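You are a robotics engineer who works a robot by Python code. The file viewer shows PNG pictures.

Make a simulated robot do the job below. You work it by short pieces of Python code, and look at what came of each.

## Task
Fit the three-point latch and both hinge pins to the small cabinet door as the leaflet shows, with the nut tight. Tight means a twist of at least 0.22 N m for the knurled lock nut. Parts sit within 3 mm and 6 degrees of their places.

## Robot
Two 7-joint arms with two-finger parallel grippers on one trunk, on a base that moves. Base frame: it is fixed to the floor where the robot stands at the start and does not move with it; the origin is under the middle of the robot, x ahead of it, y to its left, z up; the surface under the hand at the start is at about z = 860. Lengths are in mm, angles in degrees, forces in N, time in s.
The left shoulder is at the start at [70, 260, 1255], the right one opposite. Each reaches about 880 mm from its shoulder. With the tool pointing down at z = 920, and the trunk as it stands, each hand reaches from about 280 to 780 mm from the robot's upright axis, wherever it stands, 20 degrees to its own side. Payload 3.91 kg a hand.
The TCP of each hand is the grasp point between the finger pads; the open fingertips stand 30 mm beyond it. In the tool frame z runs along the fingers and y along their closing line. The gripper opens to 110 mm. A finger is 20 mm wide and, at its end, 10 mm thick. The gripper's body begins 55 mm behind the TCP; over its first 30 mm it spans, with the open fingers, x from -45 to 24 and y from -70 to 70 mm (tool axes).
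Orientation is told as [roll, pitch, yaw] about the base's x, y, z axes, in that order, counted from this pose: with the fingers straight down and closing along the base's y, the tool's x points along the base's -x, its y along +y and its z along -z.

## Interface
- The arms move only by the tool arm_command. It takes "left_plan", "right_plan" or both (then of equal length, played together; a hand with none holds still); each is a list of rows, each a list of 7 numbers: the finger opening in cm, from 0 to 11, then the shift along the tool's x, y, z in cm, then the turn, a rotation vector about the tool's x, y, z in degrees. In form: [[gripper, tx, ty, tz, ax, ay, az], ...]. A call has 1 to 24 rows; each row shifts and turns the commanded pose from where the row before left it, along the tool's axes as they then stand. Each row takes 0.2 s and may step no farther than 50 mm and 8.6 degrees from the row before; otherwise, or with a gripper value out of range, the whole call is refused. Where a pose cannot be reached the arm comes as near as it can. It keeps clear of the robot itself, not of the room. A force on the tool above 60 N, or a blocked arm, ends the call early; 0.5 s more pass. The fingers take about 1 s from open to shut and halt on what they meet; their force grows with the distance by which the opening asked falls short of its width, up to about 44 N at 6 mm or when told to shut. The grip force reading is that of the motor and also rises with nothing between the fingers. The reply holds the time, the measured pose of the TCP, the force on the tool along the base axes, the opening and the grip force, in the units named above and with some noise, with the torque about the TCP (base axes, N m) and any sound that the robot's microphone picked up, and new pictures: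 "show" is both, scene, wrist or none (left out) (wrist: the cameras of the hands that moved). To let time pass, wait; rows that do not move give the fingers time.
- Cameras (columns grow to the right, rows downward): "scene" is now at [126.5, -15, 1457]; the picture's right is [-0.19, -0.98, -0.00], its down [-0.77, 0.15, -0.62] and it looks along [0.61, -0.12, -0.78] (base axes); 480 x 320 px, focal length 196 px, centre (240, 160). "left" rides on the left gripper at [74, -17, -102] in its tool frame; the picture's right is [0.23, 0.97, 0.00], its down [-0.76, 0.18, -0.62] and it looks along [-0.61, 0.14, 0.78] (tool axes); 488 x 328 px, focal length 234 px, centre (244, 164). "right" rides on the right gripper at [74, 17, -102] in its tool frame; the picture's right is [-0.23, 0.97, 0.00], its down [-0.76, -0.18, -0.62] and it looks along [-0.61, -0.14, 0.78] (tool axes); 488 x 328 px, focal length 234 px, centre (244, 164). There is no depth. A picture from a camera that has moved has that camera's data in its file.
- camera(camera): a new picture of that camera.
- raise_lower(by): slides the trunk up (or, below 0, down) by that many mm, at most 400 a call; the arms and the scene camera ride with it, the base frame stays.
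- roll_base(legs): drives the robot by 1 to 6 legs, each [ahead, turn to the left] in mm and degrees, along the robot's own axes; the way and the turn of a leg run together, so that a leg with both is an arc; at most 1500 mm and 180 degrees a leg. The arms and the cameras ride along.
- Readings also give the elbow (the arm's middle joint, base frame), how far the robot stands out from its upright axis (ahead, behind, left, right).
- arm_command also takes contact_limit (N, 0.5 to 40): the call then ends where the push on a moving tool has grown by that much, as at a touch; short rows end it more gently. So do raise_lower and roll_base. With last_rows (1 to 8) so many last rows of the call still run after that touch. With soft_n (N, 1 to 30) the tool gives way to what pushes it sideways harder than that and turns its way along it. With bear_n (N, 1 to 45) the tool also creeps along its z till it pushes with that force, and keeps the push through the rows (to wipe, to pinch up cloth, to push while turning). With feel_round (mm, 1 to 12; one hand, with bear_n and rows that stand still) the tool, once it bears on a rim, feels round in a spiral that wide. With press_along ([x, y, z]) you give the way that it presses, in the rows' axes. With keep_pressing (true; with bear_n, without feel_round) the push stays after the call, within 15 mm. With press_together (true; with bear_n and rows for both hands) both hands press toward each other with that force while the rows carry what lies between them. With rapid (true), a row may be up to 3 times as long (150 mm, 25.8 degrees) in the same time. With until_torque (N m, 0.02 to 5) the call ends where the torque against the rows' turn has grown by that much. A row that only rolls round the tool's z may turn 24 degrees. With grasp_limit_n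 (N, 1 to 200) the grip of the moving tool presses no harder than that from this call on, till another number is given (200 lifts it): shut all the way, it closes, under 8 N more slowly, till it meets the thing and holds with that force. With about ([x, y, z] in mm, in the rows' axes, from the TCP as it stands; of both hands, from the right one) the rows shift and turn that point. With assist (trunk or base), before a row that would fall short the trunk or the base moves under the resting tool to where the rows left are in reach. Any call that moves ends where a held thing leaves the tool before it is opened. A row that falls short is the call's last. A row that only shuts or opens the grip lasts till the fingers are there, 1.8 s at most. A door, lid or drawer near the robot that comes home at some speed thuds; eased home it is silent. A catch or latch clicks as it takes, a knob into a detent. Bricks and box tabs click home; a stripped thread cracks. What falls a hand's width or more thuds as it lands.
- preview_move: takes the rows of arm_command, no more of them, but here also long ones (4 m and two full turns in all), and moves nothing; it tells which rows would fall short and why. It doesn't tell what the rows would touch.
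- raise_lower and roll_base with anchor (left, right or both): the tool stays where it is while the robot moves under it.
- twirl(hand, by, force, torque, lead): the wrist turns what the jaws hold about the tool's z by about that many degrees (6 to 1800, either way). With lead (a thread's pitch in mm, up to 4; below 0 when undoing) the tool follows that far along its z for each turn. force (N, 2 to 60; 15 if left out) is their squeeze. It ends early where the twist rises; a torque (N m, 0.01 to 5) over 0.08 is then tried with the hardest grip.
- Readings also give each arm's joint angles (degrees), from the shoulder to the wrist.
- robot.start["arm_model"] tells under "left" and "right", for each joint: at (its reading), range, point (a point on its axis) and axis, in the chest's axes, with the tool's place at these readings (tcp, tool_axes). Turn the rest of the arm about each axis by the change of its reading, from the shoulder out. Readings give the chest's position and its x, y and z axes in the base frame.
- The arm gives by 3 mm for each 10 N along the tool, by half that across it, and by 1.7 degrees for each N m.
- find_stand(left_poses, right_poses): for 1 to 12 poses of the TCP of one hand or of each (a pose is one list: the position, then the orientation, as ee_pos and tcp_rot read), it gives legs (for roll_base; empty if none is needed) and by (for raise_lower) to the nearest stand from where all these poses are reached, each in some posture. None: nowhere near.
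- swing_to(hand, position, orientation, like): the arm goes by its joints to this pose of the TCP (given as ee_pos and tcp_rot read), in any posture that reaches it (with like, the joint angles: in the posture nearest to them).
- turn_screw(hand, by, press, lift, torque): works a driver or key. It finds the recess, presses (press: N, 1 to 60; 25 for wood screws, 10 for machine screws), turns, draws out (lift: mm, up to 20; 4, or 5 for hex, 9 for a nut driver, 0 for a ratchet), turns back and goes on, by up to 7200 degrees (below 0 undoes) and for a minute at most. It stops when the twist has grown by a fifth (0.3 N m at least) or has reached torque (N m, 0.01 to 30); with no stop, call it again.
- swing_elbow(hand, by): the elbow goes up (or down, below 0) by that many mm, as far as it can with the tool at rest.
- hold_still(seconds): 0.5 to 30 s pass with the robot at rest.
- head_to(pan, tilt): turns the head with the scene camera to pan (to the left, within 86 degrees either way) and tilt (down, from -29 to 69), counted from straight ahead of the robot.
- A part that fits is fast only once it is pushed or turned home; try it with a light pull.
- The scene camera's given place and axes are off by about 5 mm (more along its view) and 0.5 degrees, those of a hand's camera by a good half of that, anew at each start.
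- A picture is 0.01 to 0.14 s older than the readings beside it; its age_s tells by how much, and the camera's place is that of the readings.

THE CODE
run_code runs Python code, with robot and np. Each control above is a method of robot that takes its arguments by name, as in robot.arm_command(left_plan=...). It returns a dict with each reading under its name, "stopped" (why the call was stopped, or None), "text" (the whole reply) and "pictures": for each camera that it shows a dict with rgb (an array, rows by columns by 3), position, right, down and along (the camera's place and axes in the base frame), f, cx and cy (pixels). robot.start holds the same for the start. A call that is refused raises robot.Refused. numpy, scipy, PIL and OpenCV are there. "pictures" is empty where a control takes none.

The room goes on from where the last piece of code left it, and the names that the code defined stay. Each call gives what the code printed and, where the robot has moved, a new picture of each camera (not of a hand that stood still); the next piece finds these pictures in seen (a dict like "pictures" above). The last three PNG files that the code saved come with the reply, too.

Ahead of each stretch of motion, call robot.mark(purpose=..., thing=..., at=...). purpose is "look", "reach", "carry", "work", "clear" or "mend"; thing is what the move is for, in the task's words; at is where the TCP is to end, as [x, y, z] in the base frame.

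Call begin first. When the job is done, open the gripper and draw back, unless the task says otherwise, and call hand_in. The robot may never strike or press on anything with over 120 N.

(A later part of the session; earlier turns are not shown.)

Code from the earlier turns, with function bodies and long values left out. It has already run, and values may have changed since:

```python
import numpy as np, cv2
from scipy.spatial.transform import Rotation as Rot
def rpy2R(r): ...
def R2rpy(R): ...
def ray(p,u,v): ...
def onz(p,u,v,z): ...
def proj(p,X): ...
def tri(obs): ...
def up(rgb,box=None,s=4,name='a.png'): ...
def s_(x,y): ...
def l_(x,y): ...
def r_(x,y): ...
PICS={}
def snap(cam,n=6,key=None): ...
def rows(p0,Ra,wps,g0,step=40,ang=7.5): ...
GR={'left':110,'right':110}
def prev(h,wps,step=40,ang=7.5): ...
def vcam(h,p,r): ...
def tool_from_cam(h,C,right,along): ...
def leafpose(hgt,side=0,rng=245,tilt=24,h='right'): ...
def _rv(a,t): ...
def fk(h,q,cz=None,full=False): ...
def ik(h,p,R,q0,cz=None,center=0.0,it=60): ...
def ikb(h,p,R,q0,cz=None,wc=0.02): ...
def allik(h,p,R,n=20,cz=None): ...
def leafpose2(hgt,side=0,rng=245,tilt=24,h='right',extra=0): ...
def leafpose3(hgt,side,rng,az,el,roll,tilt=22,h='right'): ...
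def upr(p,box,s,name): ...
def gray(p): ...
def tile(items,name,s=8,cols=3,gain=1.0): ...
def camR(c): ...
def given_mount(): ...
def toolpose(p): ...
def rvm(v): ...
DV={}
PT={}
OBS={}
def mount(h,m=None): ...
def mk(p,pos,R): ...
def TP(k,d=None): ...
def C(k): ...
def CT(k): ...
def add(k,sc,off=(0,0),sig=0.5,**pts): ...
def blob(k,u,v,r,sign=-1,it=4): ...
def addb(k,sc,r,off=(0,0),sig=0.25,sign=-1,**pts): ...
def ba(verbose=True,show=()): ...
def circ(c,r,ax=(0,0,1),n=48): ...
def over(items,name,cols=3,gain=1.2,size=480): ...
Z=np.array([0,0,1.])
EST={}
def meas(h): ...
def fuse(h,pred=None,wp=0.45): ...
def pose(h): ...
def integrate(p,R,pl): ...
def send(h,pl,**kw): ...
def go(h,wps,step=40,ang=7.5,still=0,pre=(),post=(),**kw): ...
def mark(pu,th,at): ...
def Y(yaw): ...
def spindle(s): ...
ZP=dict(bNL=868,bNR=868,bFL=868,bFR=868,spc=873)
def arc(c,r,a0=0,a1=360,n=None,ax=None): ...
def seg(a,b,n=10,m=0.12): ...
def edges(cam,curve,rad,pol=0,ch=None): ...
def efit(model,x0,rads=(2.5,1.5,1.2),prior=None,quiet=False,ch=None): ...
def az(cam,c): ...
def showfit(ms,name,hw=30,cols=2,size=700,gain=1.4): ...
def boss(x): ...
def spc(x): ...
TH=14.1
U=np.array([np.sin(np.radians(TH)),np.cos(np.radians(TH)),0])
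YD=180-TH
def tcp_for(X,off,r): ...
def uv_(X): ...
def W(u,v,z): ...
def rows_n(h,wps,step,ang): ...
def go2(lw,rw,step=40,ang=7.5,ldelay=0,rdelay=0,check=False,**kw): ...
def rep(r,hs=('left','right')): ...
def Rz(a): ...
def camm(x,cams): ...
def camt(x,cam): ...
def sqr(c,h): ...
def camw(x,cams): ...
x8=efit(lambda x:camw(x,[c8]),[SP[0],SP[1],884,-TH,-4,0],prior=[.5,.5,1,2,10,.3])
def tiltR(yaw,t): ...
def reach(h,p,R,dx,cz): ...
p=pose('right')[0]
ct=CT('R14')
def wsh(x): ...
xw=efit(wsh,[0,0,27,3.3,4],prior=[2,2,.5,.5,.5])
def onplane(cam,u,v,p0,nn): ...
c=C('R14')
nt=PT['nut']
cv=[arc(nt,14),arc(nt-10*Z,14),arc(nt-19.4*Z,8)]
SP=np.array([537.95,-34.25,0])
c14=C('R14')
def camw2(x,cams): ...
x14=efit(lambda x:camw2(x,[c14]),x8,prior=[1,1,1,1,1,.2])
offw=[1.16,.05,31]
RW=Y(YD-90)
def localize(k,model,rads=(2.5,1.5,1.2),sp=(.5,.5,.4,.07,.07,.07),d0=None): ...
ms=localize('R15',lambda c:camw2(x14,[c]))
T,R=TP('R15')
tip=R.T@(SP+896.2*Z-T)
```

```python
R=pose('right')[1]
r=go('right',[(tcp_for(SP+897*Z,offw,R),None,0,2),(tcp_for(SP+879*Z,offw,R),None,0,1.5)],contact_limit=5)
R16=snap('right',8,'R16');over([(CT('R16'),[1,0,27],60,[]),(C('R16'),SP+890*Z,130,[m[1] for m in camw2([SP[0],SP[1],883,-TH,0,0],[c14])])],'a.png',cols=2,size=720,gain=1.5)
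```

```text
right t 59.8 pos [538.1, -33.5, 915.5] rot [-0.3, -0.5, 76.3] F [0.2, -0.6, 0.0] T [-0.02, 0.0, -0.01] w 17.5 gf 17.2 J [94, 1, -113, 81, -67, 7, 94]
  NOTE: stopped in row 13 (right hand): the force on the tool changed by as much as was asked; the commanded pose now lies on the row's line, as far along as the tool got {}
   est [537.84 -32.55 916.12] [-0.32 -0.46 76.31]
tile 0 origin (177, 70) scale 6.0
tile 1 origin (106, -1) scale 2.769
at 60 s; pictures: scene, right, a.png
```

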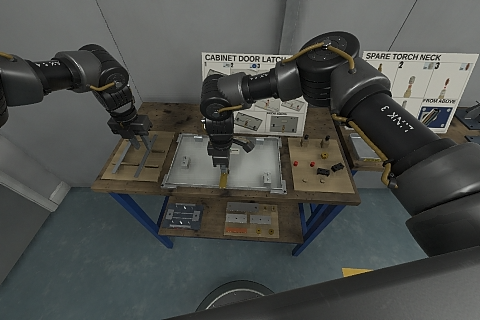

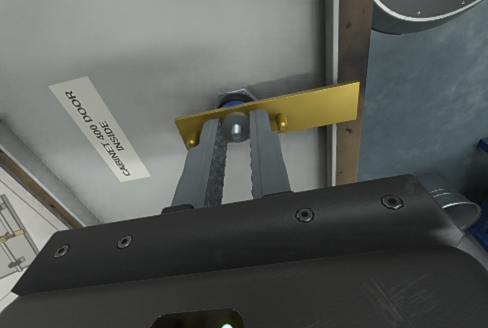

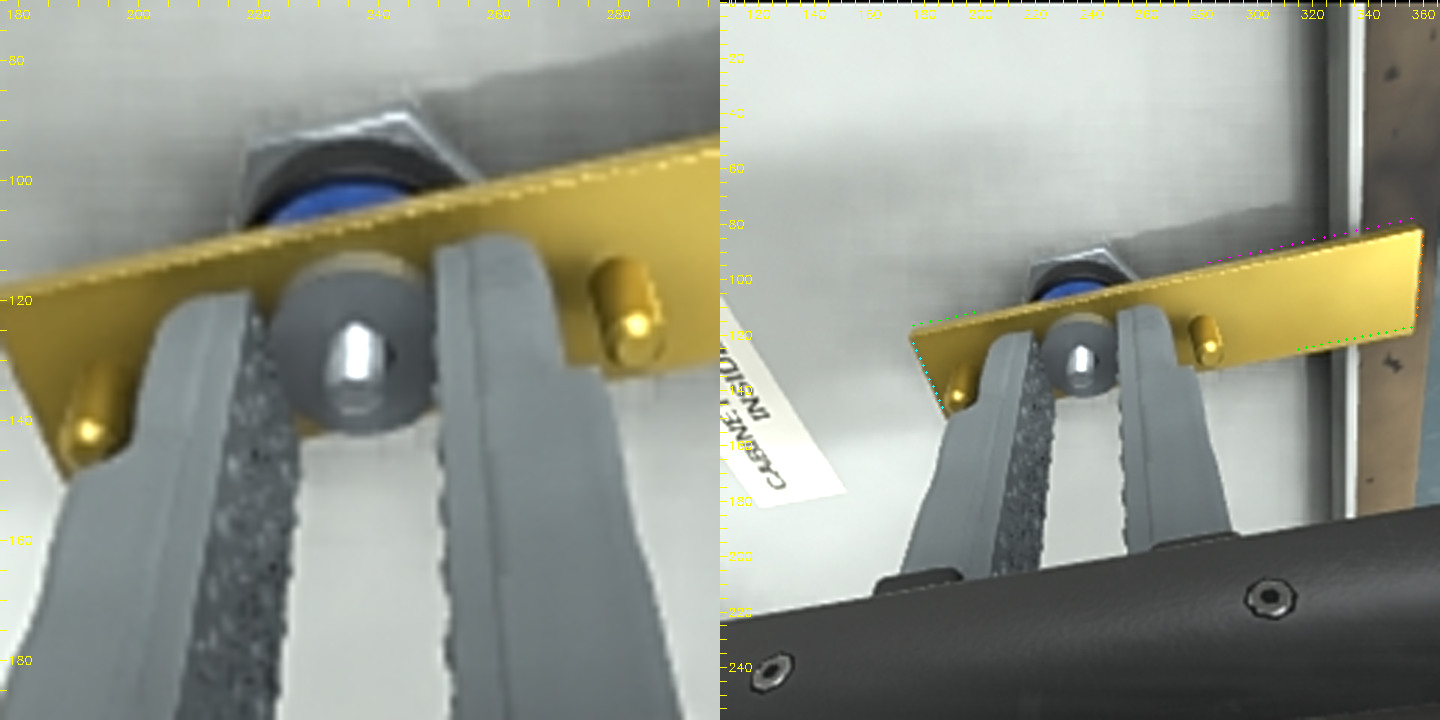

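```python
p=pose('right')[0];nt=PT['nut']
mark('clear','washer',p+40*Z)
r=go('right',[(p+20*Z,None,23,10),(p+48*Z,None,23,28)],pre=[[2.3,0,0,0,0,0,0]])
R17=snap('right',10,'R17')
mark('reach','knurled lock nut',[nt[0],nt[1],910])
r=go('right',[(W(-80,20,975),None,36),([nt[0],nt[1]+25,970],Y(76),36),([nt[0],nt[1],950],None,36,20),([nt[0],nt[1],924],None,36,9)])
R18=snap('right',10,'R18');c=C('R18')
def nutm(x,c): 
    o=[x[0],x[1],x[2]];a=az(c,o);return [(c,arc(o,x[3],a+110,a+250)),(c,arc(o,x[4]))]
xn=efit(lambda x:nutm(x,c),[*nt,12.5,3.1],prior=[2,2,.5,.3,.3])
over([(C('R17'),SP+888*Z,70,[]),(c,nt,40,[m[1] for m in nutm(xn,c)])],'a.png',cols=2,size=720,gain=1.4);print(TP('R18')[0])
```

```text
right t 61.6 pos [537.3, -32.4, 964.1] rot [-0.3, -0.5, 76.3] F [-0.1, -0.4, -0.2] T [0.0, -0.02, 0.01] w 22.9 gf 0.2 J [99, 2, -110, 83, -71, 10, 96]
   est [537.37 -32.27 964.33] [-0.31 -0.43 76.3 ]
right t 64.9 pos [532.7, -410.8, 924.4] rot [0.3, 0.3, 75.9] F [0.2, 0.1, -0.1] T [0.0, 0.01, -0.03] w 36.3 gf 0.0 J [100, 47, -122, 91, -66, 6, 58]
   est [ 531.86 -411.28  924.25] [ 0.13  0.17 75.92]
fit [ 533.   -411.01  887.35   12.35    3.18] n 62 of 62 rms px 0.12 sd [0.15 0.24 0.49 0.12 0.06]
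tile 0 origin (167, 27) scale 5.143
tile 1 origin (199, 84) scale 9.0
[ 532.16 -411.54  924.46]
at 65 s; pictures: scene, right, a.png
```

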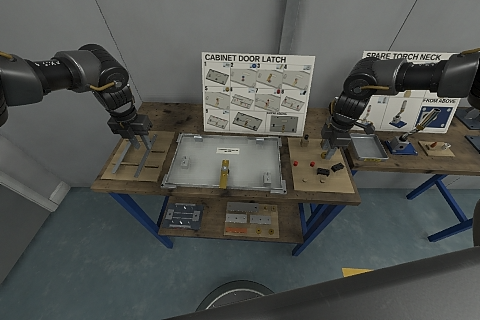

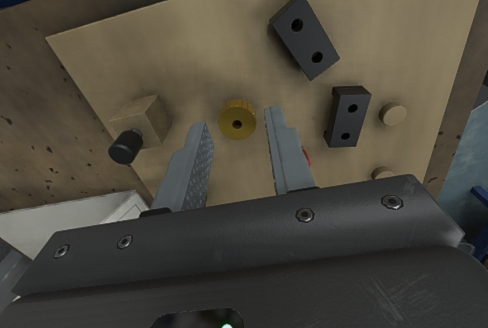

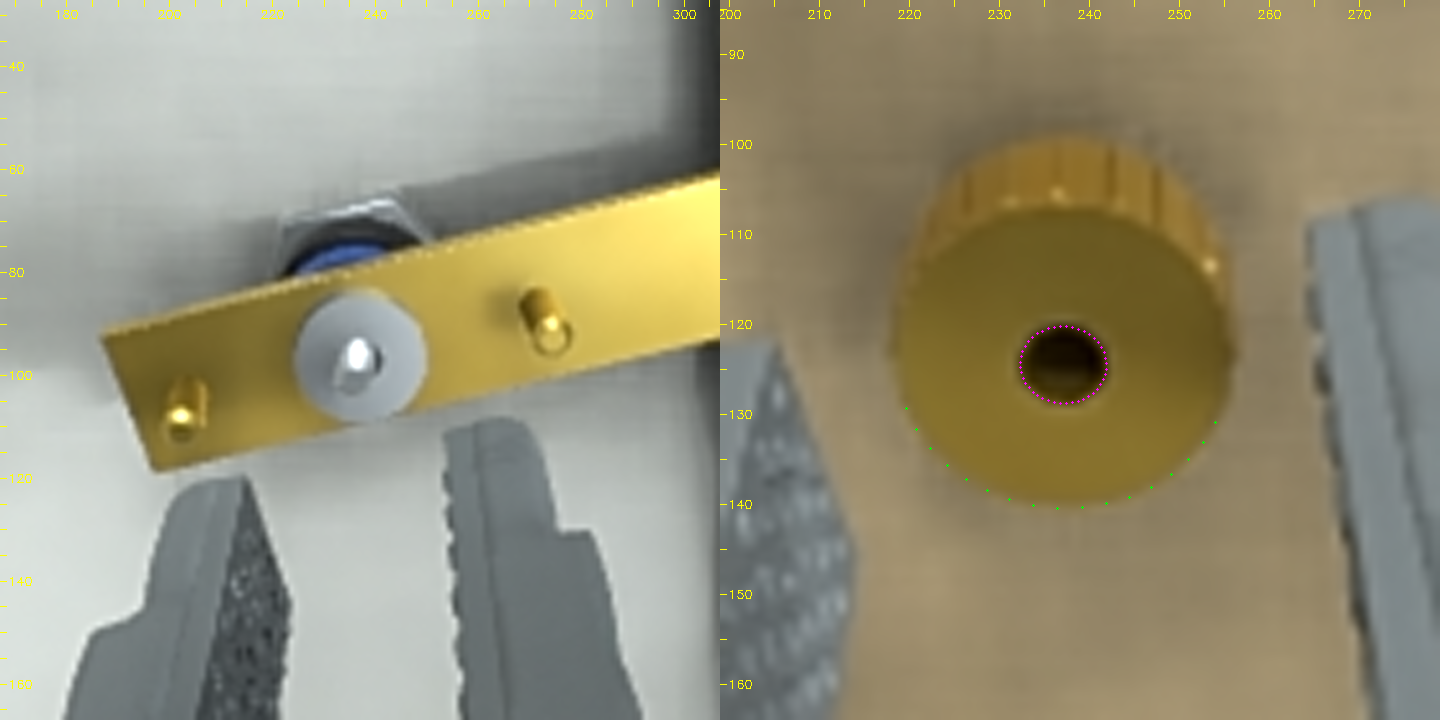

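```python
print(PT['post1'])
EST['right']=TP('R18')
r=go('right',[([xn[0],xn[1],914],Y(76),36,5),([xn[0],xn[1],909.8],Y(76),36,2.2)],post=[[0]*7],grasp_limit_n=25)
p=pose('right')[0]
mark('carry','knurled lock nut',SP+938*Z)
r=go('right',[(p+12*Z,None,0,12),(p+[0,15,65],None,0,30),(W(-70,5,990),Y(150),0),(W(0,0,985),Y(YD),0,25)])
R19=snap('right',10,'R19');ct=CT('R19');c=C('R19');S3=snap('scene',10,'S3');L10=snap('left',10,'L10')
xn=efit(lambda x:[(ct,arc(x[:3],12.35,135,230)),(ct,arc(x[:3],3.18)),(ct,arc(x[:3],12.35,-60,50))],[0,0,22.4],prior=[2,2,.5])
over([(ct,[0,0,35],60,[arc(xn,12.35),arc(xn,3.18),arc(xn+[0,0,12],12.35)]),(C('S3'),SP+950*Z,20,[]),(C('S3'),nt,20,[])],'a.png',cols=3,gain=1.4)
```

```text
[ 447.43 -301.14  874.17]
right t 67.4 pos [533.5, -410.7, 910.3] rot [-0.2, -0.3, 76.0] F [-0.3, 0.1, 1.0] T [0.03, -0.02, -0.03] w 24.2 gf 21.5 J [98, 47, -122, 91, -64, 5, 57]
   est [ 532.97 -410.65  910.24] [-0.1  -0.12 76.01]
right t 71.3 pos [537.5, -35.2, 984.3] rot [0.0, -0.2, 165.9] F [-0.6, -0.5, 0.7] T [0.06, 0.01, -0.01] w 24.2 gf 21.5 J [105, 0, -117, 86, -64, 17, 10]
   est [537.66 -34.64 984.62] [  0.    -0.11 165.91]
fit [ 0.79 -0.18 21.87] n 68 of 69 rms px 0.34 sd [0.42 0.15 0.74]
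tile 0 origin (178, 65) scale 4.0
tile 1 origin (203, 138) scale 12.0
tile 2 origin (305, 135) scale 12.0
at 71 s; pictures: scene, right, a.png
```

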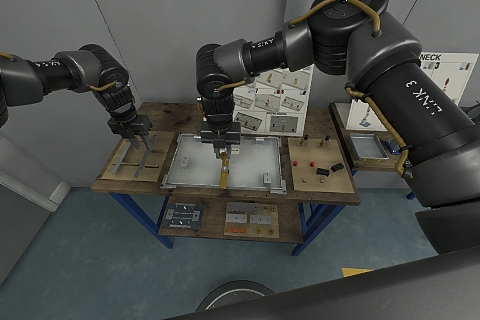

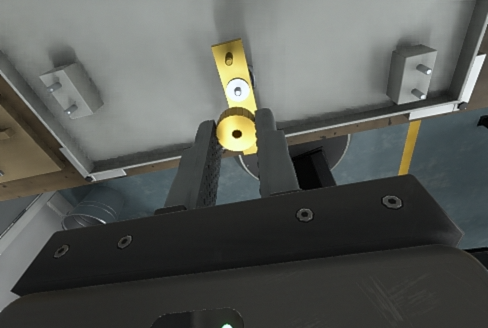

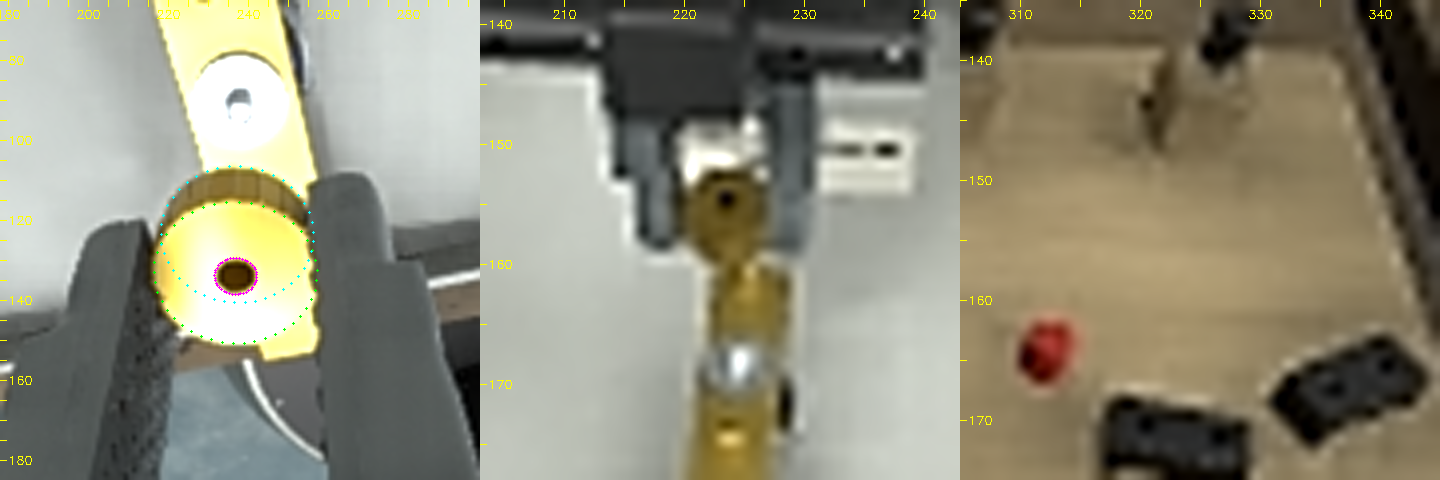

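```python
def autob(k,names,r,sign,sig=.4):
    c=C(k)
    for n_ in names:
        u,v=proj(c,PT[n_]);uu,vv=blob(k,u,v,r,sign);print(k,n_,round(uu-u,2),round(vv-v,2))
        if np.hypot(uu-u,vv-v)<2.2: OBS[(k,n_)]=(uu,vv,sig)
autob('R19',['sNL','sNR'],4.5,-1)
def padedges(cam,pc,x,which=None):
    hu,hv,z=x;u0,v0=pc;cp=uv_(cam['position']);o=[]
    su=np.sign(cp[0]-u0);sv=np.sign(cp[1]-v0)
    if abs(cp[0]-u0)>hu+15: o.append((cam,seg(W(u0+su*hu,v0-hv,z),W(u0+su*hu,v0+hv,z),14)))
    if abs(cp[1]-v0)>hv+15: o.append((cam,seg(W(u0-hu,v0+sv*hv,z),W(u0+hu,v0+sv*hv,z),10)))
    o.append((cam,seg(W(u0-su*hu*.1,v0-sv*hv,z),W(u0+su*hu,v0-sv*hv,z),8)))
    o.append((cam,seg(W(u0+su*hu,v0-sv*hv,z),W(u0+su*hu,v0-sv*hv,866),8)))
    return o
vs={k:C(k) for k in ('R6','R7','R19','L2','L3','L4','L5','L8','L1','R8')}
def padm(x):
    o=[]
    for k in ('R7','R19','L4','L5','L8'): o+=padedges(vs[k],x[0:2],x[4:7])
    for k in ('R7','R19','L2','L3','L1','R8'): o+=padedges(vs[k],x[2:4],x[4:7])
    return o
xp=efit(padm,[-150,-28,150,28,11,21,884])
ms=padm(xp)
over([(vs[k],W(*pc,880),45,[m[1] for m in padedges(vs[k],pc,xp[4:])]) for k,pc in [('R7',xp[:2]),('R19',xp[:2]),('L4',xp[:2]),('R19',xp[2:4]),('L3',xp[2:4]),('R8',xp[2:4])]],'a.png')
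```

```text
R19 sNL -0.52 0.47
R19 sNR -1.2 0.39
fit [-149.75  -28.15  149.45   27.56   11.38   20.72  883.55] n 425 of 440 rms px 0.26 sd [0.08 0.09 0.06 0.08 0.15 0.04 0.15]
tile 0 origin (390, 22) scale 5.333
tile 1 origin (369, 33) scale 5.333
tile 2 origin (405, 114) scale 5.333
tile 3 origin (25, 49) scale 5.333
tile 4 origin (349, 137) scale 5.333
tile 5 origin (-16, 104) scale 5.333
at 71 s; pictures: a.png
```

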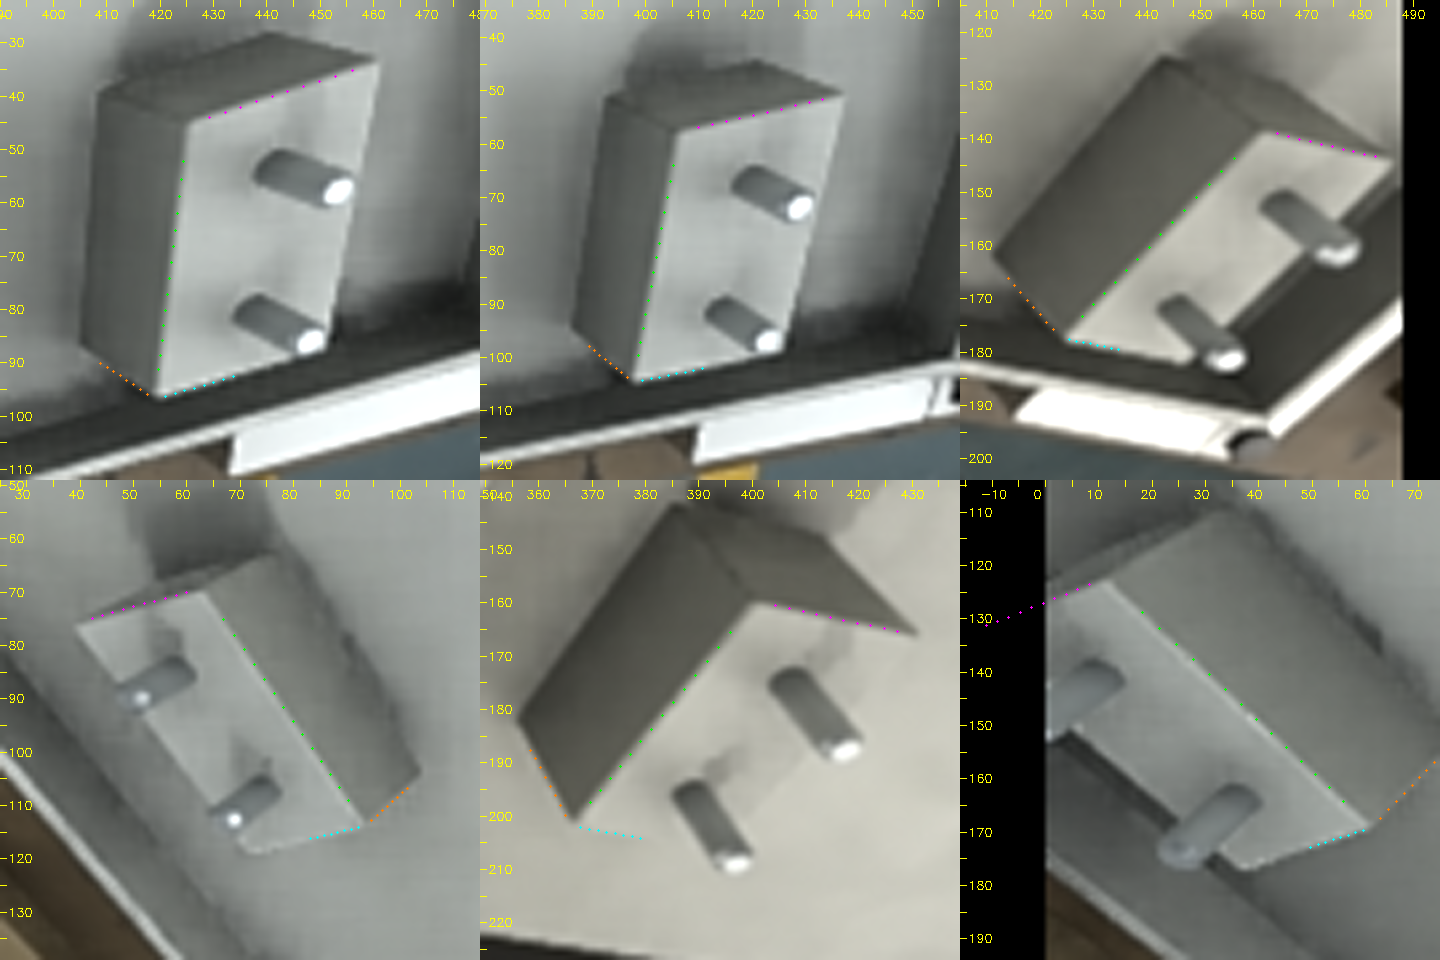

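```python
def pads(c): return padedges(c,xp[:2],xp[4:])+padedges(c,xp[2:4],xp[4:])
ms=localize('R19',pads);c=C('R19')
over([(c,SP+892*Z,16,[arc(SP+896.2*Z,2.2),arc(SP+888.4*Z,10)])],'b.png',cols=1,gain=1)
offn=[.6,-.15,42.2];RN=Y(YD)
r=go('right',[(tcp_for(SP+906*Z,offn,RN),RN,0,13),(tcp_for(SP+899*Z,offn,RN),RN,0,3.5)])
R20=snap('right',10,'R20');ms=localize('R20',pads)
T,R=TP('R20');tip=R.T@(SP+896.2*Z-T);print(tip)
over([(C('R20'),(244,120),244,[m[1] for m in ms])],'a.png',cols=1,size=1400)
```

```text
fit [ 0.09 -0.11  0.12  0.01 -0.   -0.03] n 79 of 80 rms px 0.23 sd [0.16 0.21 0.13 0.06 0.07 0.03]
tile 0 origin (222, 75) scale 15.0
right t 72.6 pos [536.3, -32.3, 942.0] rot [0.0, 0.1, 165.8] F [0.2, 0.1, -0.9] T [-0.02, -0.02, 0.01] w 24.2 gf 21.6 J [101, -1, -121, 84, -60, 14, 10]
   est [537.25 -32.49 941.6 ] [  0.08   0.19 165.77]
fit [ 0.44 -0.28 -0.81  0.1  -0.02  0.03] n 80 of 80 rms px 0.25 sd [0.16 0.35 0.09 0.13 0.08 0.05]
[ 0.47  1.39 44.59]
tile 0 origin (0, -124) scale 2.869
at 73 s; pictures: scene, right, b.png, a.png
```

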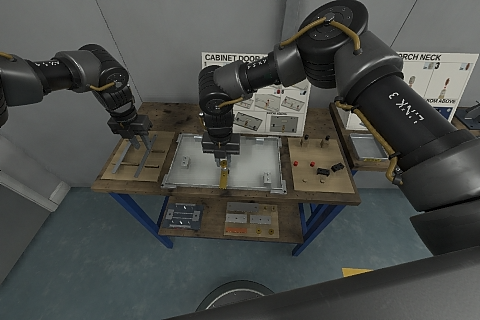

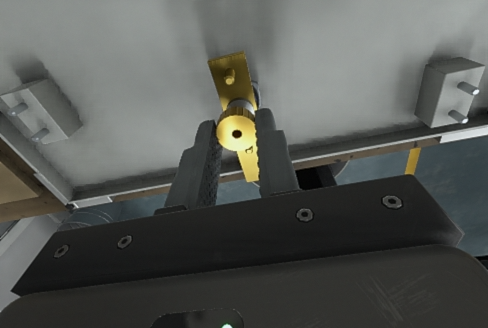

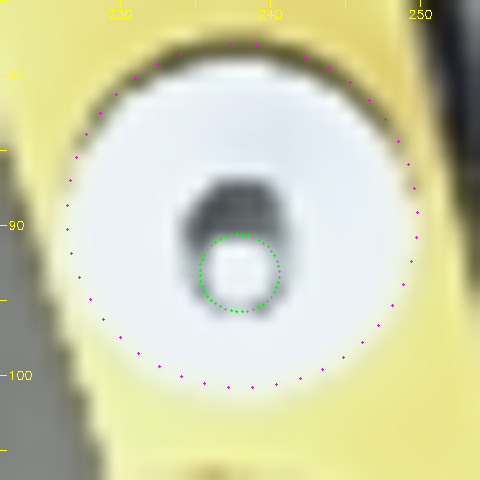

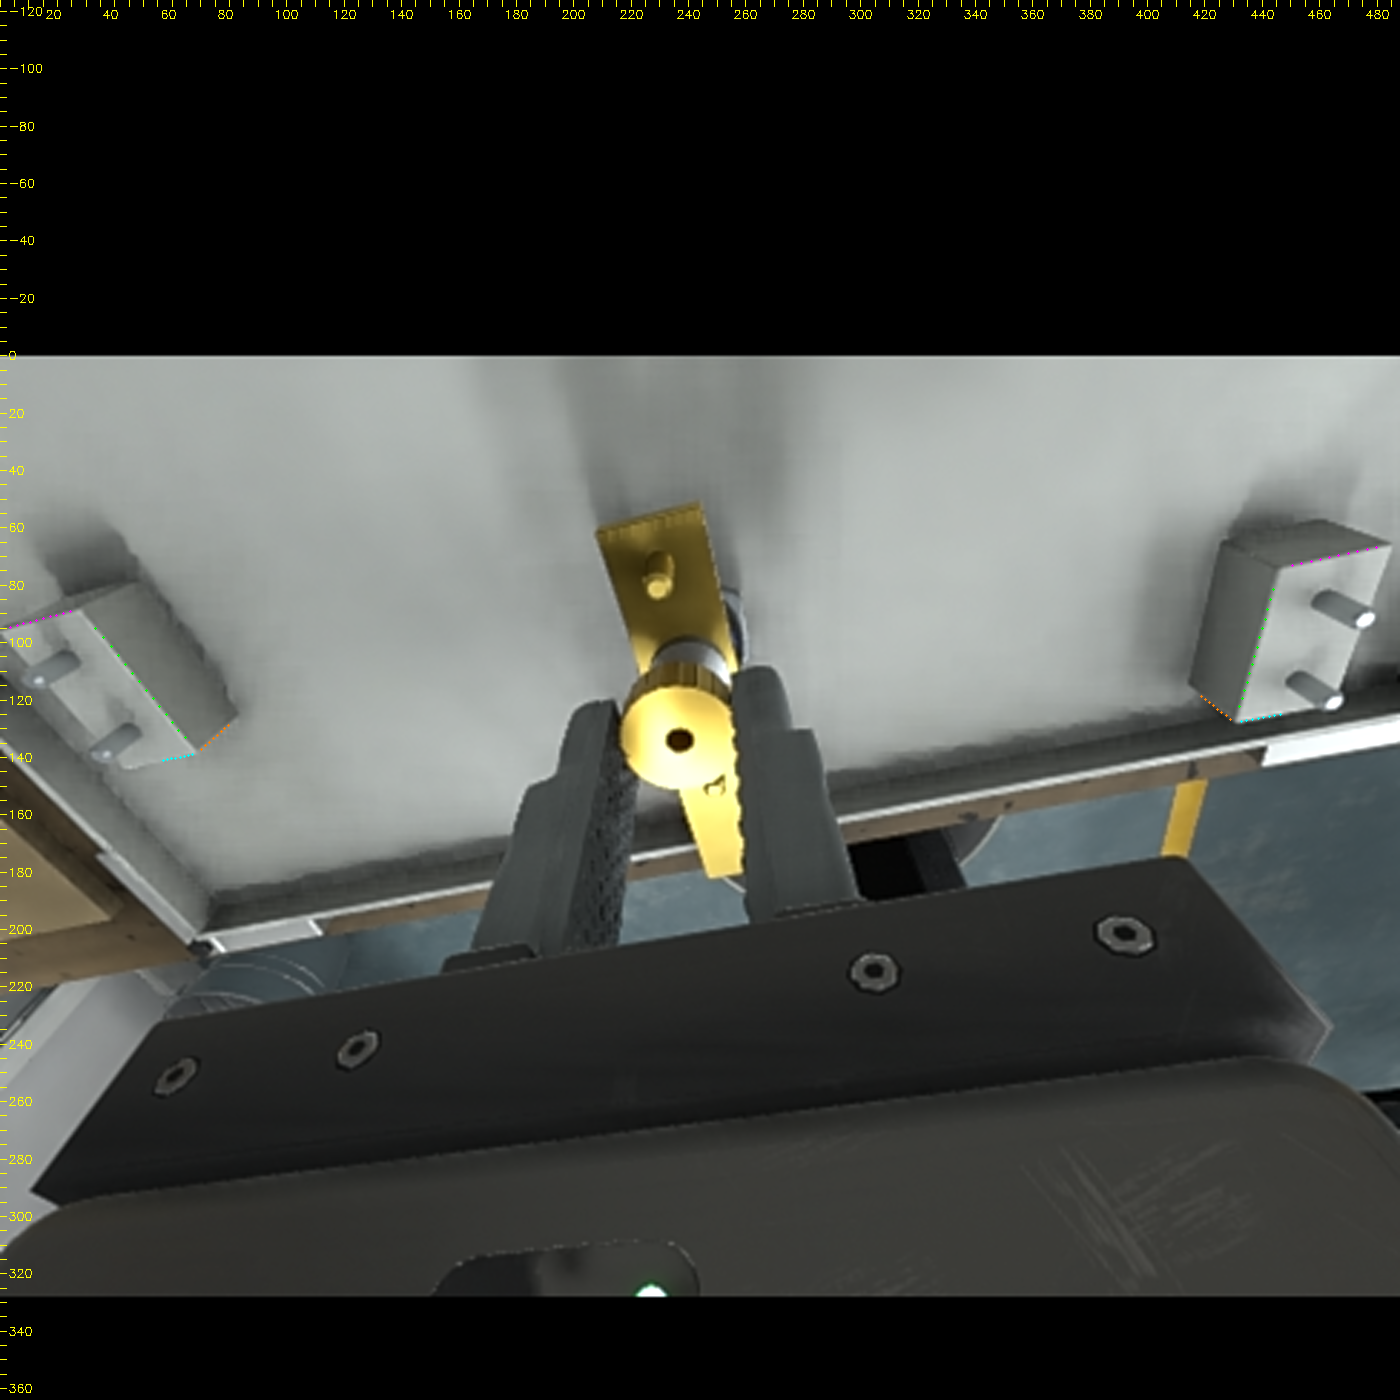

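```python
d=(tip[:2]-offn[:2])/10
r=send('right',[[0,d[0],d[1],.05,0,0,0]]+[[0,0,0,.1,0,0,0]]*12,contact_limit=4)
R21=snap('right',10,'R21');ms=localize('R21',pads)
T,R=TP('R21');tip=R.T@(SP+896.2*Z-T);print(T,tip);ct=CT('R21')
over([(ct,[0,0,35],60,[arc(xn,12.35),arc(xn,3.18),arc(xn+[0,0,12],12.35)])],'a.png',cols=1,size=720,gain=1)
```

```text
right t 75.2 pos [536.4, -34.3, 934.2] rot [0.1, 0.1, 165.7] F [-0.9, -1.0, 0.3] T [-0.02, 0.02, -0.02] w 24.2 gf 21.6 J [101, -1, -121, 84, -60, 14, 10]
  NOTE: stopped in row 10 (right hand): the force on the tool changed by as much as was asked; the commanded pose now lies on the row's line, as far along as the tool got {}
   est [537.19 -33.78 934.66] [  0.07   0.18 165.78]
fit [-0.04 -0.42  0.16  0.01 -0.01  0.01] n 76 of 80 rms px 0.26 sd [0.13 0.19 0.09 0.07 0.07 0.04]
[537.15 -34.2  934.81] [ 0.66 -0.19 38.62]
tile 0 origin (178, 65) scale 6.0
at 75 s; pictures: scene, right, a.png
```

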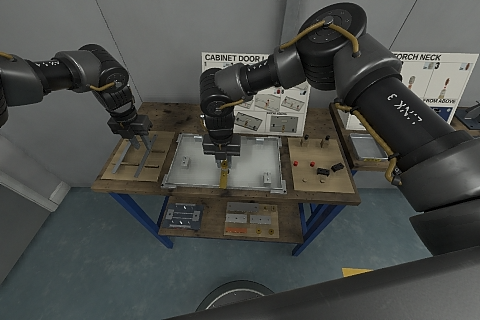

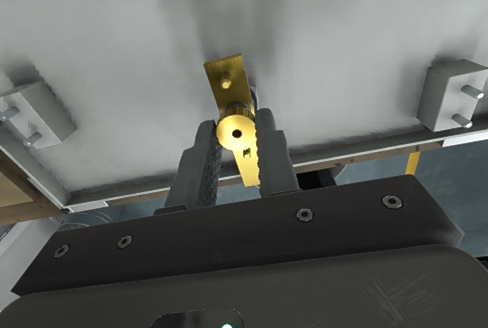

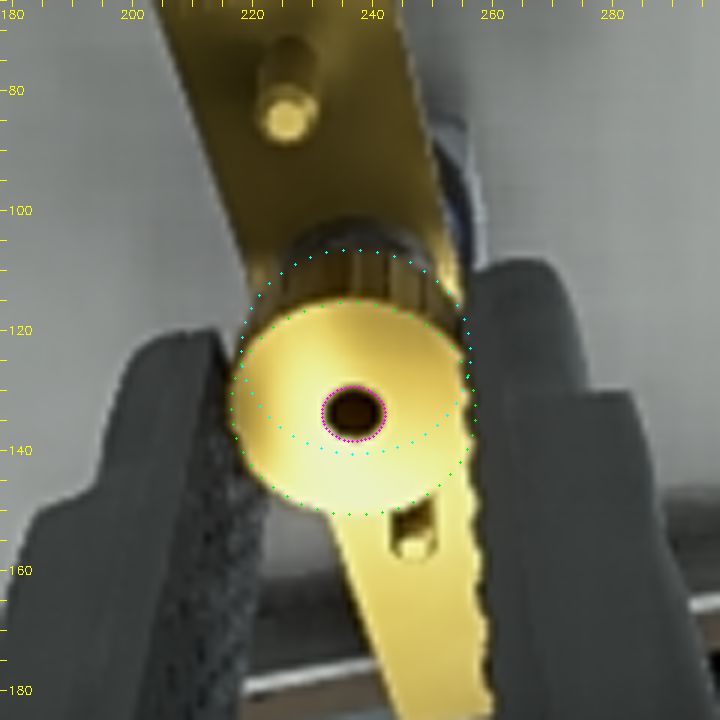

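```python
mark('work','knurled lock nut',[T[0],T[1],930.5])
r=robot.twirl(hand='right',by=360,force=15,torque=0.32,lead=1.0);rep(r,'right');print(r['text']);fuse('right')
R22=snap('right',10,'R22');print(TP('R22')[0],R2rpy(TP('R22')[1]));c=C('R22')
xn2=efit(lambda x:nutm(np.r_[x,12.35,3.18],c),[SP[0],SP[1],911.5],prior=[.4,.4,3])
over([(c,SP+905*Z,70,[m[1] for m in nutm(np.r_[xn2,12.35,3.18],c)])],'a.png',cols=1,size=840,gain=1)
```

```text
right t 92.9 pos [537.8, -34.6, 934.8] rot [-0.2, 0.1, 165.6] F [0.8, 0.4, -0.3] T [0.0, 0.01, 0.0] w 37.8 gf 0.1 J [94, 2, -110, 81, -71, 7, 4]
  NOTE: None {'left_mean force': [-0.16, 0.05, 0.21], 'right_mean force': [-0.37, 0.3, -0.01], 'fingers rolled': 360.0, 'strokes': 4}
t: 92.9
left_ee_pos: [648.3, 236.1, 963.5]
left_tcp_rot: [0.2, 0.0, 166.1]
left_wrist_force: [0.1, -0.5, -0.6]
left_mean force: [-0.16, 0.05, 0.21]
left_torque: [0.0, 0.03, 0.01]
left_grip_width: 30.2
left_grasp_force: 0.0
left_joint angles: [100.2, 15.5, -123.9, 63.0, -65.8, 22.7, -54.5]
left_elbow: [440.0, 336.0, 1300.7]
right_ee_pos: [537.8, -34.6, 934.8]
right_tcp_rot: [-0.2, 0.1, 165.6]
right_wrist_force: [0.8, 0.4, -0.3]
right_mean force: [-0.37, 0.3, -0.01]
right_torque: [0.0, 0.01, 0.0]
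right_grip_width: 37.8
right_grasp_force: 0.1
right_joint angles: [94.5, 1.9, -109.5, 81.1, -71.4, 7.3, 4.0]
right_elbow: [447.7, -242.6, 1270.5]
trunk travel left (down, up): [-761.0, 179.0]
robot x, y, heading: [-1.1, -0.8, -0.2]
stands out: [750.0, 284.0, 420.0, 327.0]
chest position: [-0.7, 0.1, 1251.3]
chest axes: [[1.0, 0.0, -0.0002], [0.0, 1.0, -0.0001], [0.0002, 0.0001, 1.0]]
head pan, tilt: [-10.9, 51.6]
fingers rolled: 360.0
strokes: 4
[538.12 -34.61 934.34] [ -0.18   0.11 165.64]
fit [537.66 -34.34 912.9 ] n 62 of 62 rms px 0.38 sd [0.39 0.23 0.69]
tile 0 origin (168, 60) scale 6.0
at 93 s; pictures: scene, right, a.png
```

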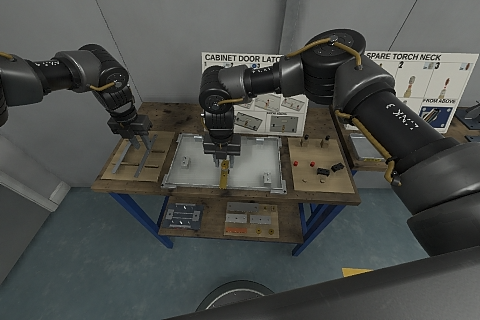

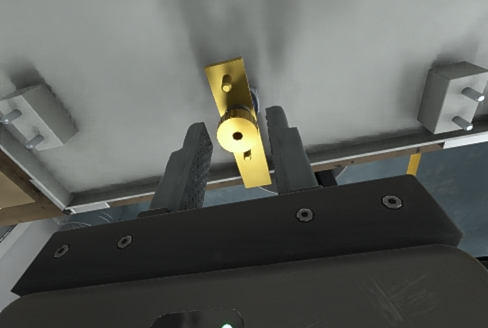

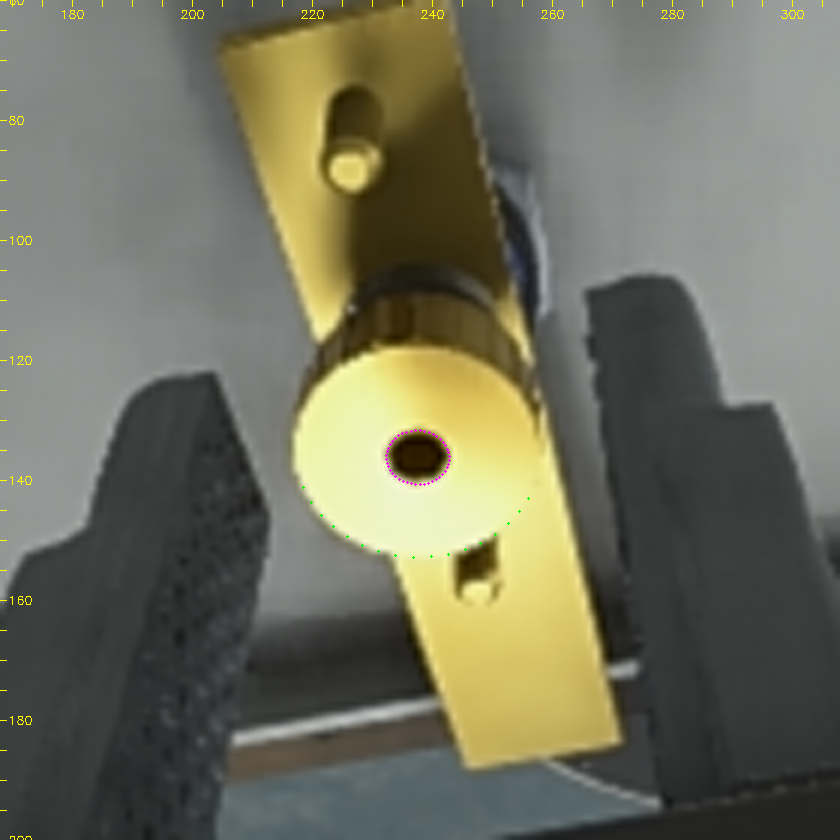

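```python
ms=localize('R22',pads);print(TP('R22')[0])
def nutz(k,z0,pr=.3):
    c=C(k)
    def m(x):
        a=az(c,x);return [(c,arc(x,12.35,a+135,a+230)),(c,arc(x,3.18)),(c,arc(x,12.35,a-50,a+50))]
    x=efit(m,[SP[0],SP[1],z0],prior=[pr,pr,5],quiet=True);uv=proj(c,x);o,d=ray(c,*uv);t=(SP-o)[:2]@d[:2]/(d[:2]@d[:2]);print(k,x,'on axis',o+d*t);return m(x)
nutz('R21',912.5);nutz('R22',912);
```

```text
fit [ 0.7  -0.26 -0.08  0.01 -0.01 -0.01] n 77 of 80 rms px 0.26 sd [0.13 0.19 0.09 0.06 0.07 0.03]
[538.82 -34.87 934.26]
R21 [538.22 -34.4  913.06] on axis [537.95 -34.24 912.53]
R22 [538.1  -34.45 912.14] on axis [537.9  -34.33 911.77]
at 93 s; pictures: none, as the robot has not moved
```

```python
r=go('right',[([538.1,-34.4,934.0],None,33)])
r=robot.twirl(hand='right',by=1800,force=15,torque=0.32,lead=1.0);rep(r,'right');print(r['text']);fuse('right')
R23=snap('right',10,'R23');c=C('R23');print(R2rpy(TP('R23')[1]))
ms=nutz('R23',909)
over([(c,SP+905*Z,90,[m[1] for m in ms])],'a.png',cols=1,size=900,gain=1)
```

```text
right t 93.5 pos [538.7, -33.1, 933.8] rot [-0.1, 0.1, 165.6] F [0.5, 0.5, 0.1] T [0.0, 0.02, 0.01] w 32.7 gf 0.0 J [96, 2, -111, 82, -70, 8, 5]
   est [538.42 -33.57 934.13] [ -0.16   0.1  165.66]
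right t 157.6 pos [538.9, -34.9, 931.2] rot [0.0, 0.9, 101.3] F [-0.4, 0.7, 0.0] T [0.04, 0.02, -0.03] w 36.5 gf 0.1 J [89, 2, -100, 78, -80, 1, 65]
  NOTE: the twist at the wrist rose to the torque asked for {'left_mean force': [0.06, -0.06, -0.27], 'right_mean force': [-0.09, 0.23, 0.45], 'fingers rolled': 1382.0, 'strokes': 11}
t: 157.6
left_ee_pos: [648.4, 236.1, 963.4]
left_tcp_rot: [0.2, 0.0, 166.1]
left_wrist_force: [-0.2, 0.7, -0.2]
left_mean force: [0.06, -0.06, -0.27]
left_torque: [0.02, 0.06, -0.01]
left_grip_width: 30.2
left_grasp_force: 0.2
left_joint angles: [100.4, 15.5, -123.9, 63.1, -65.9, 22.8, -54.5]
left_elbow: [437.1, 336.6, 1299.1]
right_ee_pos: [538.9, -34.9, 931.2]
right_tcp_rot: [0.0, 0.9, 101.3]
right_wrist_force: [-0.4, 0.7, 0.0]
right_mean force: [-0.09, 0.23, 0.45]
right_torque: [0.04, 0.02, -0.03]
right_grip_width: 36.5
right_grasp_force: 0.1
right_joint angles: [89.4, 2.2, -100.4, 78.0, -80.5, 1.1, 64.7]
right_elbow: [448.8, -243.5, 1239.5]
trunk travel left (down, up): [-759.0, 181.0]
robot x, y, heading: [-1.1, -0.8, -0.2]
stands out: [750.0, 284.0, 421.0, 323.0]
chest position: [1.1, 0.1, 1247.1]
chest axes: [[1.0, 0.0, -0.0003], [0.0, 1.0, -0.0001], [0.0003, 0.0001, 1.0]]
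head pan, tilt: [-10.9, 51.6]
fingers rolled: 1382.0
strokes: 11
stopped: the twist at the wrist rose to the torque asked for
[  0.01   0.91 101.39]
R23 [538.26 -34.2  908.55] on axis [538.25 -34.28 908.68]
tile 0 origin (149, 43) scale 5.0
at 158 s; pictures: scene, right, a.png
```

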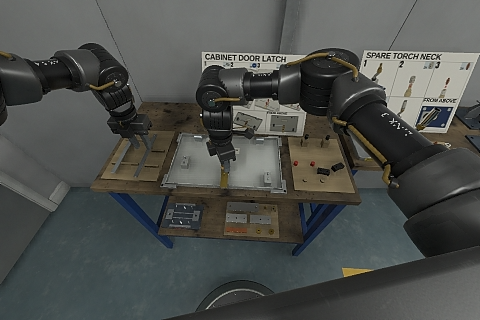

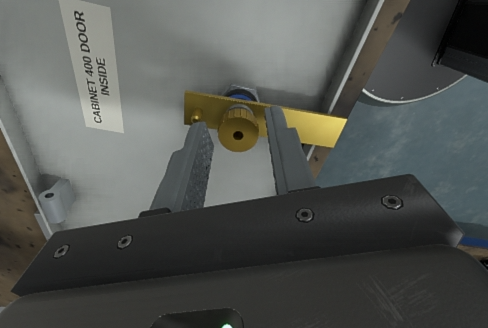

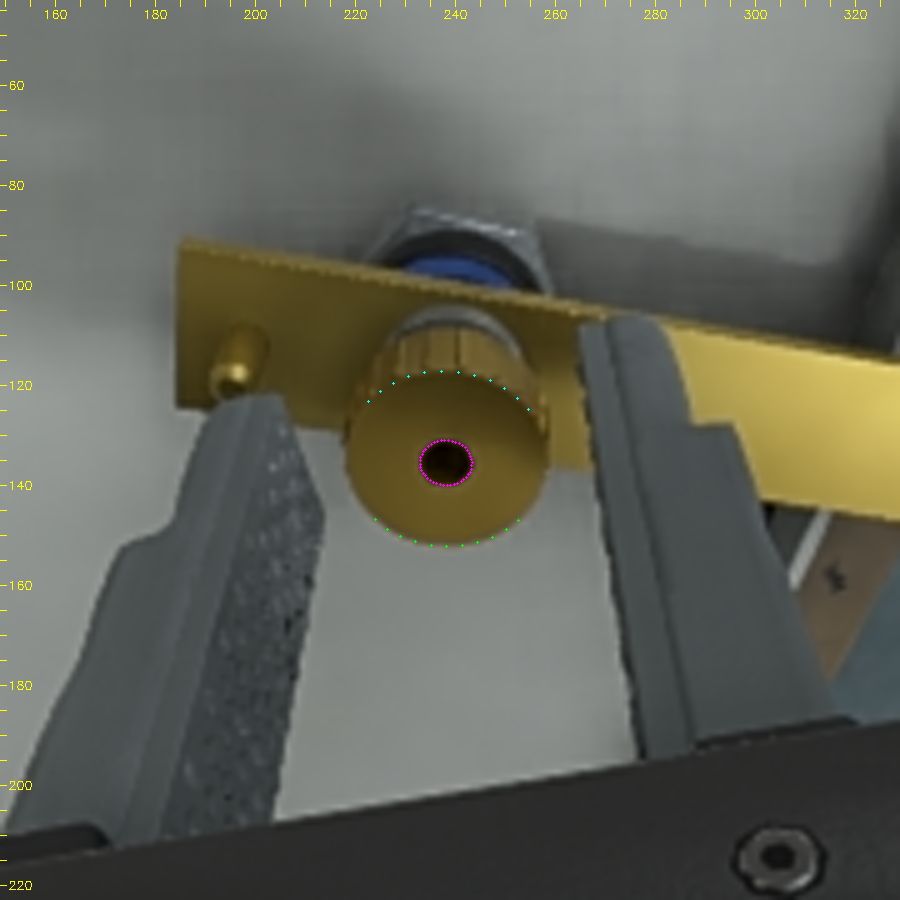

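```python
GR['right']=36.5;p=pose('right')[0];cp1=PT['cap1']
mark('clear','knurled lock nut',[cp1[0]-70,cp1[1],975])
r=go('right',[(p+15*Z,None,36.5,15),(W(-20,-25,985),Y(115),36.5)])
R24=snap('right',10,'R24')
r=go('right',[([cp1[0]-70,cp1[1]-20,975],Y(YD),28)])
c24=C('R24')
def camw3(x,cams):
    O=np.array(x[:3]);A=Rot.from_euler('xyz',[x[5],x[4],x[3]],degrees=True).as_matrix();w_,lf,ln=12.05,38,75;P_=lambda a,b,z=0:O+A@np.array([a,b,z]);o=[]
    for cam in cams:
        o+=[(cam,seg(P_(-38,w_),P_(-ln,w_),15,.03)),(cam,seg(P_(-20,-w_,-4),P_(-ln,-w_,-4),20,.03)),(cam,seg(P_(lf,w_),P_(lf,-w_))),(cam,seg(P_(-ln,w_),P_(-ln,-w_))),(cam,seg(P_(lf,-w_,-4),P_(20,-w_,-4),8,.03))]
    return o
x24=efit(lambda x:camw3(x,[c24]),[SP[0],SP[1],884,-TH,0,0],prior=[1,1,1,3,3,.2])
over([(c24,W(0,-18,885),90,[m[1] for m in camw3(x24,[c24])])],'a.png',cols=1,size=900)
```

```text
right t 158.6 pos [507.3, -46.6, 984.2] rot [-0.4, -0.1, 115.1] F [-0.8, -0.5, 0.5] T [-0.01, -0.01, 0.0] w 36.5 gf 0.1 J [103, 5, -111, 95, -69, 11, 64]
   est [508.05 -47.68 984.7 ] [ -0.22  -0.01 115.02]
right t 160.7 pos [448.0, -311.1, 976.7] rot [0.0, 0.1, 165.9] F [-1.2, 0.1, 0.4] T [-0.01, 0.0, 0.0] w 28.4 gf 0.1 J [110, 44, -125, 121, -65, 3, -3]
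   est [ 448.87 -311.83  976.97] [ -0.06   0.04 165.87]
fit [537.5  -33.19 883.56 -12.17  -2.93  -0.02] n 52 of 63 rms px 0.45 sd [0.42 0.4  1.12 0.7  1.61 0.2 ]
tile 0 origin (132, 15) scale 5.0
at 161 s; pictures: scene, right, a.png
```

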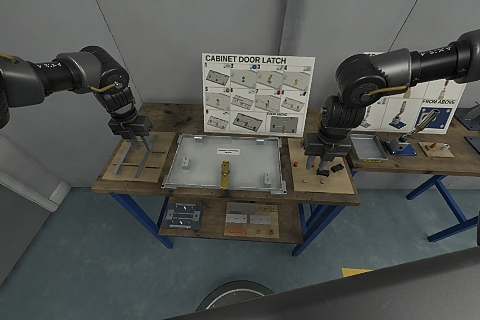

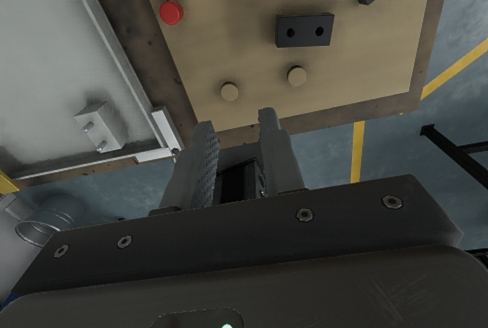

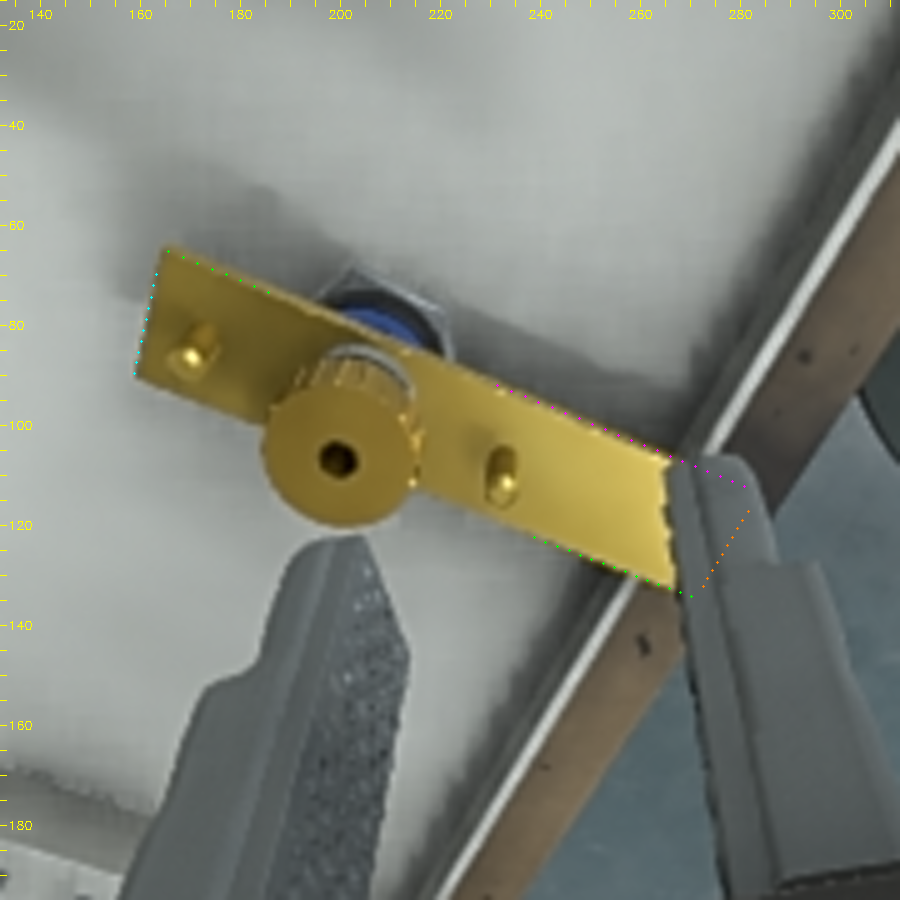

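```python
mark('reach','latch rod',pose('left')[0]+[70,0,0])
r=robot.roll_base(legs=[[70,0]]);rep(r);print(r['robot x, y, heading'],r['chest position'],r['chest axes']);fuse('left');fuse('right')
L11=snap('left',10,'L11');R25=snap('right',10,'R25');S4=snap('scene',10,'S4')
up(L11,(0,0,488,240),3,'b.png');up(R25,(0,0,488,240),3,'c.png')
```

```text
left t 162.3 pos [720.9, 234.8, 961.4] rot [0.2, -0.1, 166.0] F [0.1, 0.3, -0.6] T [-0.02, -0.02, -0.03] w 30.2 gf 0.0 J [100, 15, -124, 63, -66, 23, -55]
right t 162.3 pos [520.1, -312.6, 975.1] rot [-0.2, -0.3, 165.8] F [0.4, -0.4, 0.6] T [0.03, 0.05, 0.01] w 28.4 gf 0.1 J [110, 44, -125, 121, -65, 3, -3]
[70.6, 0.7, -0.1] [72.8, 0.3, 1254.2] [[1.0, -0.0007, -0.0019], [0.0007, 1.0, 0.0], [0.0019, 0.0, 1.0]]
at 162 s; pictures: scene, right, left, b.png, c.png
```

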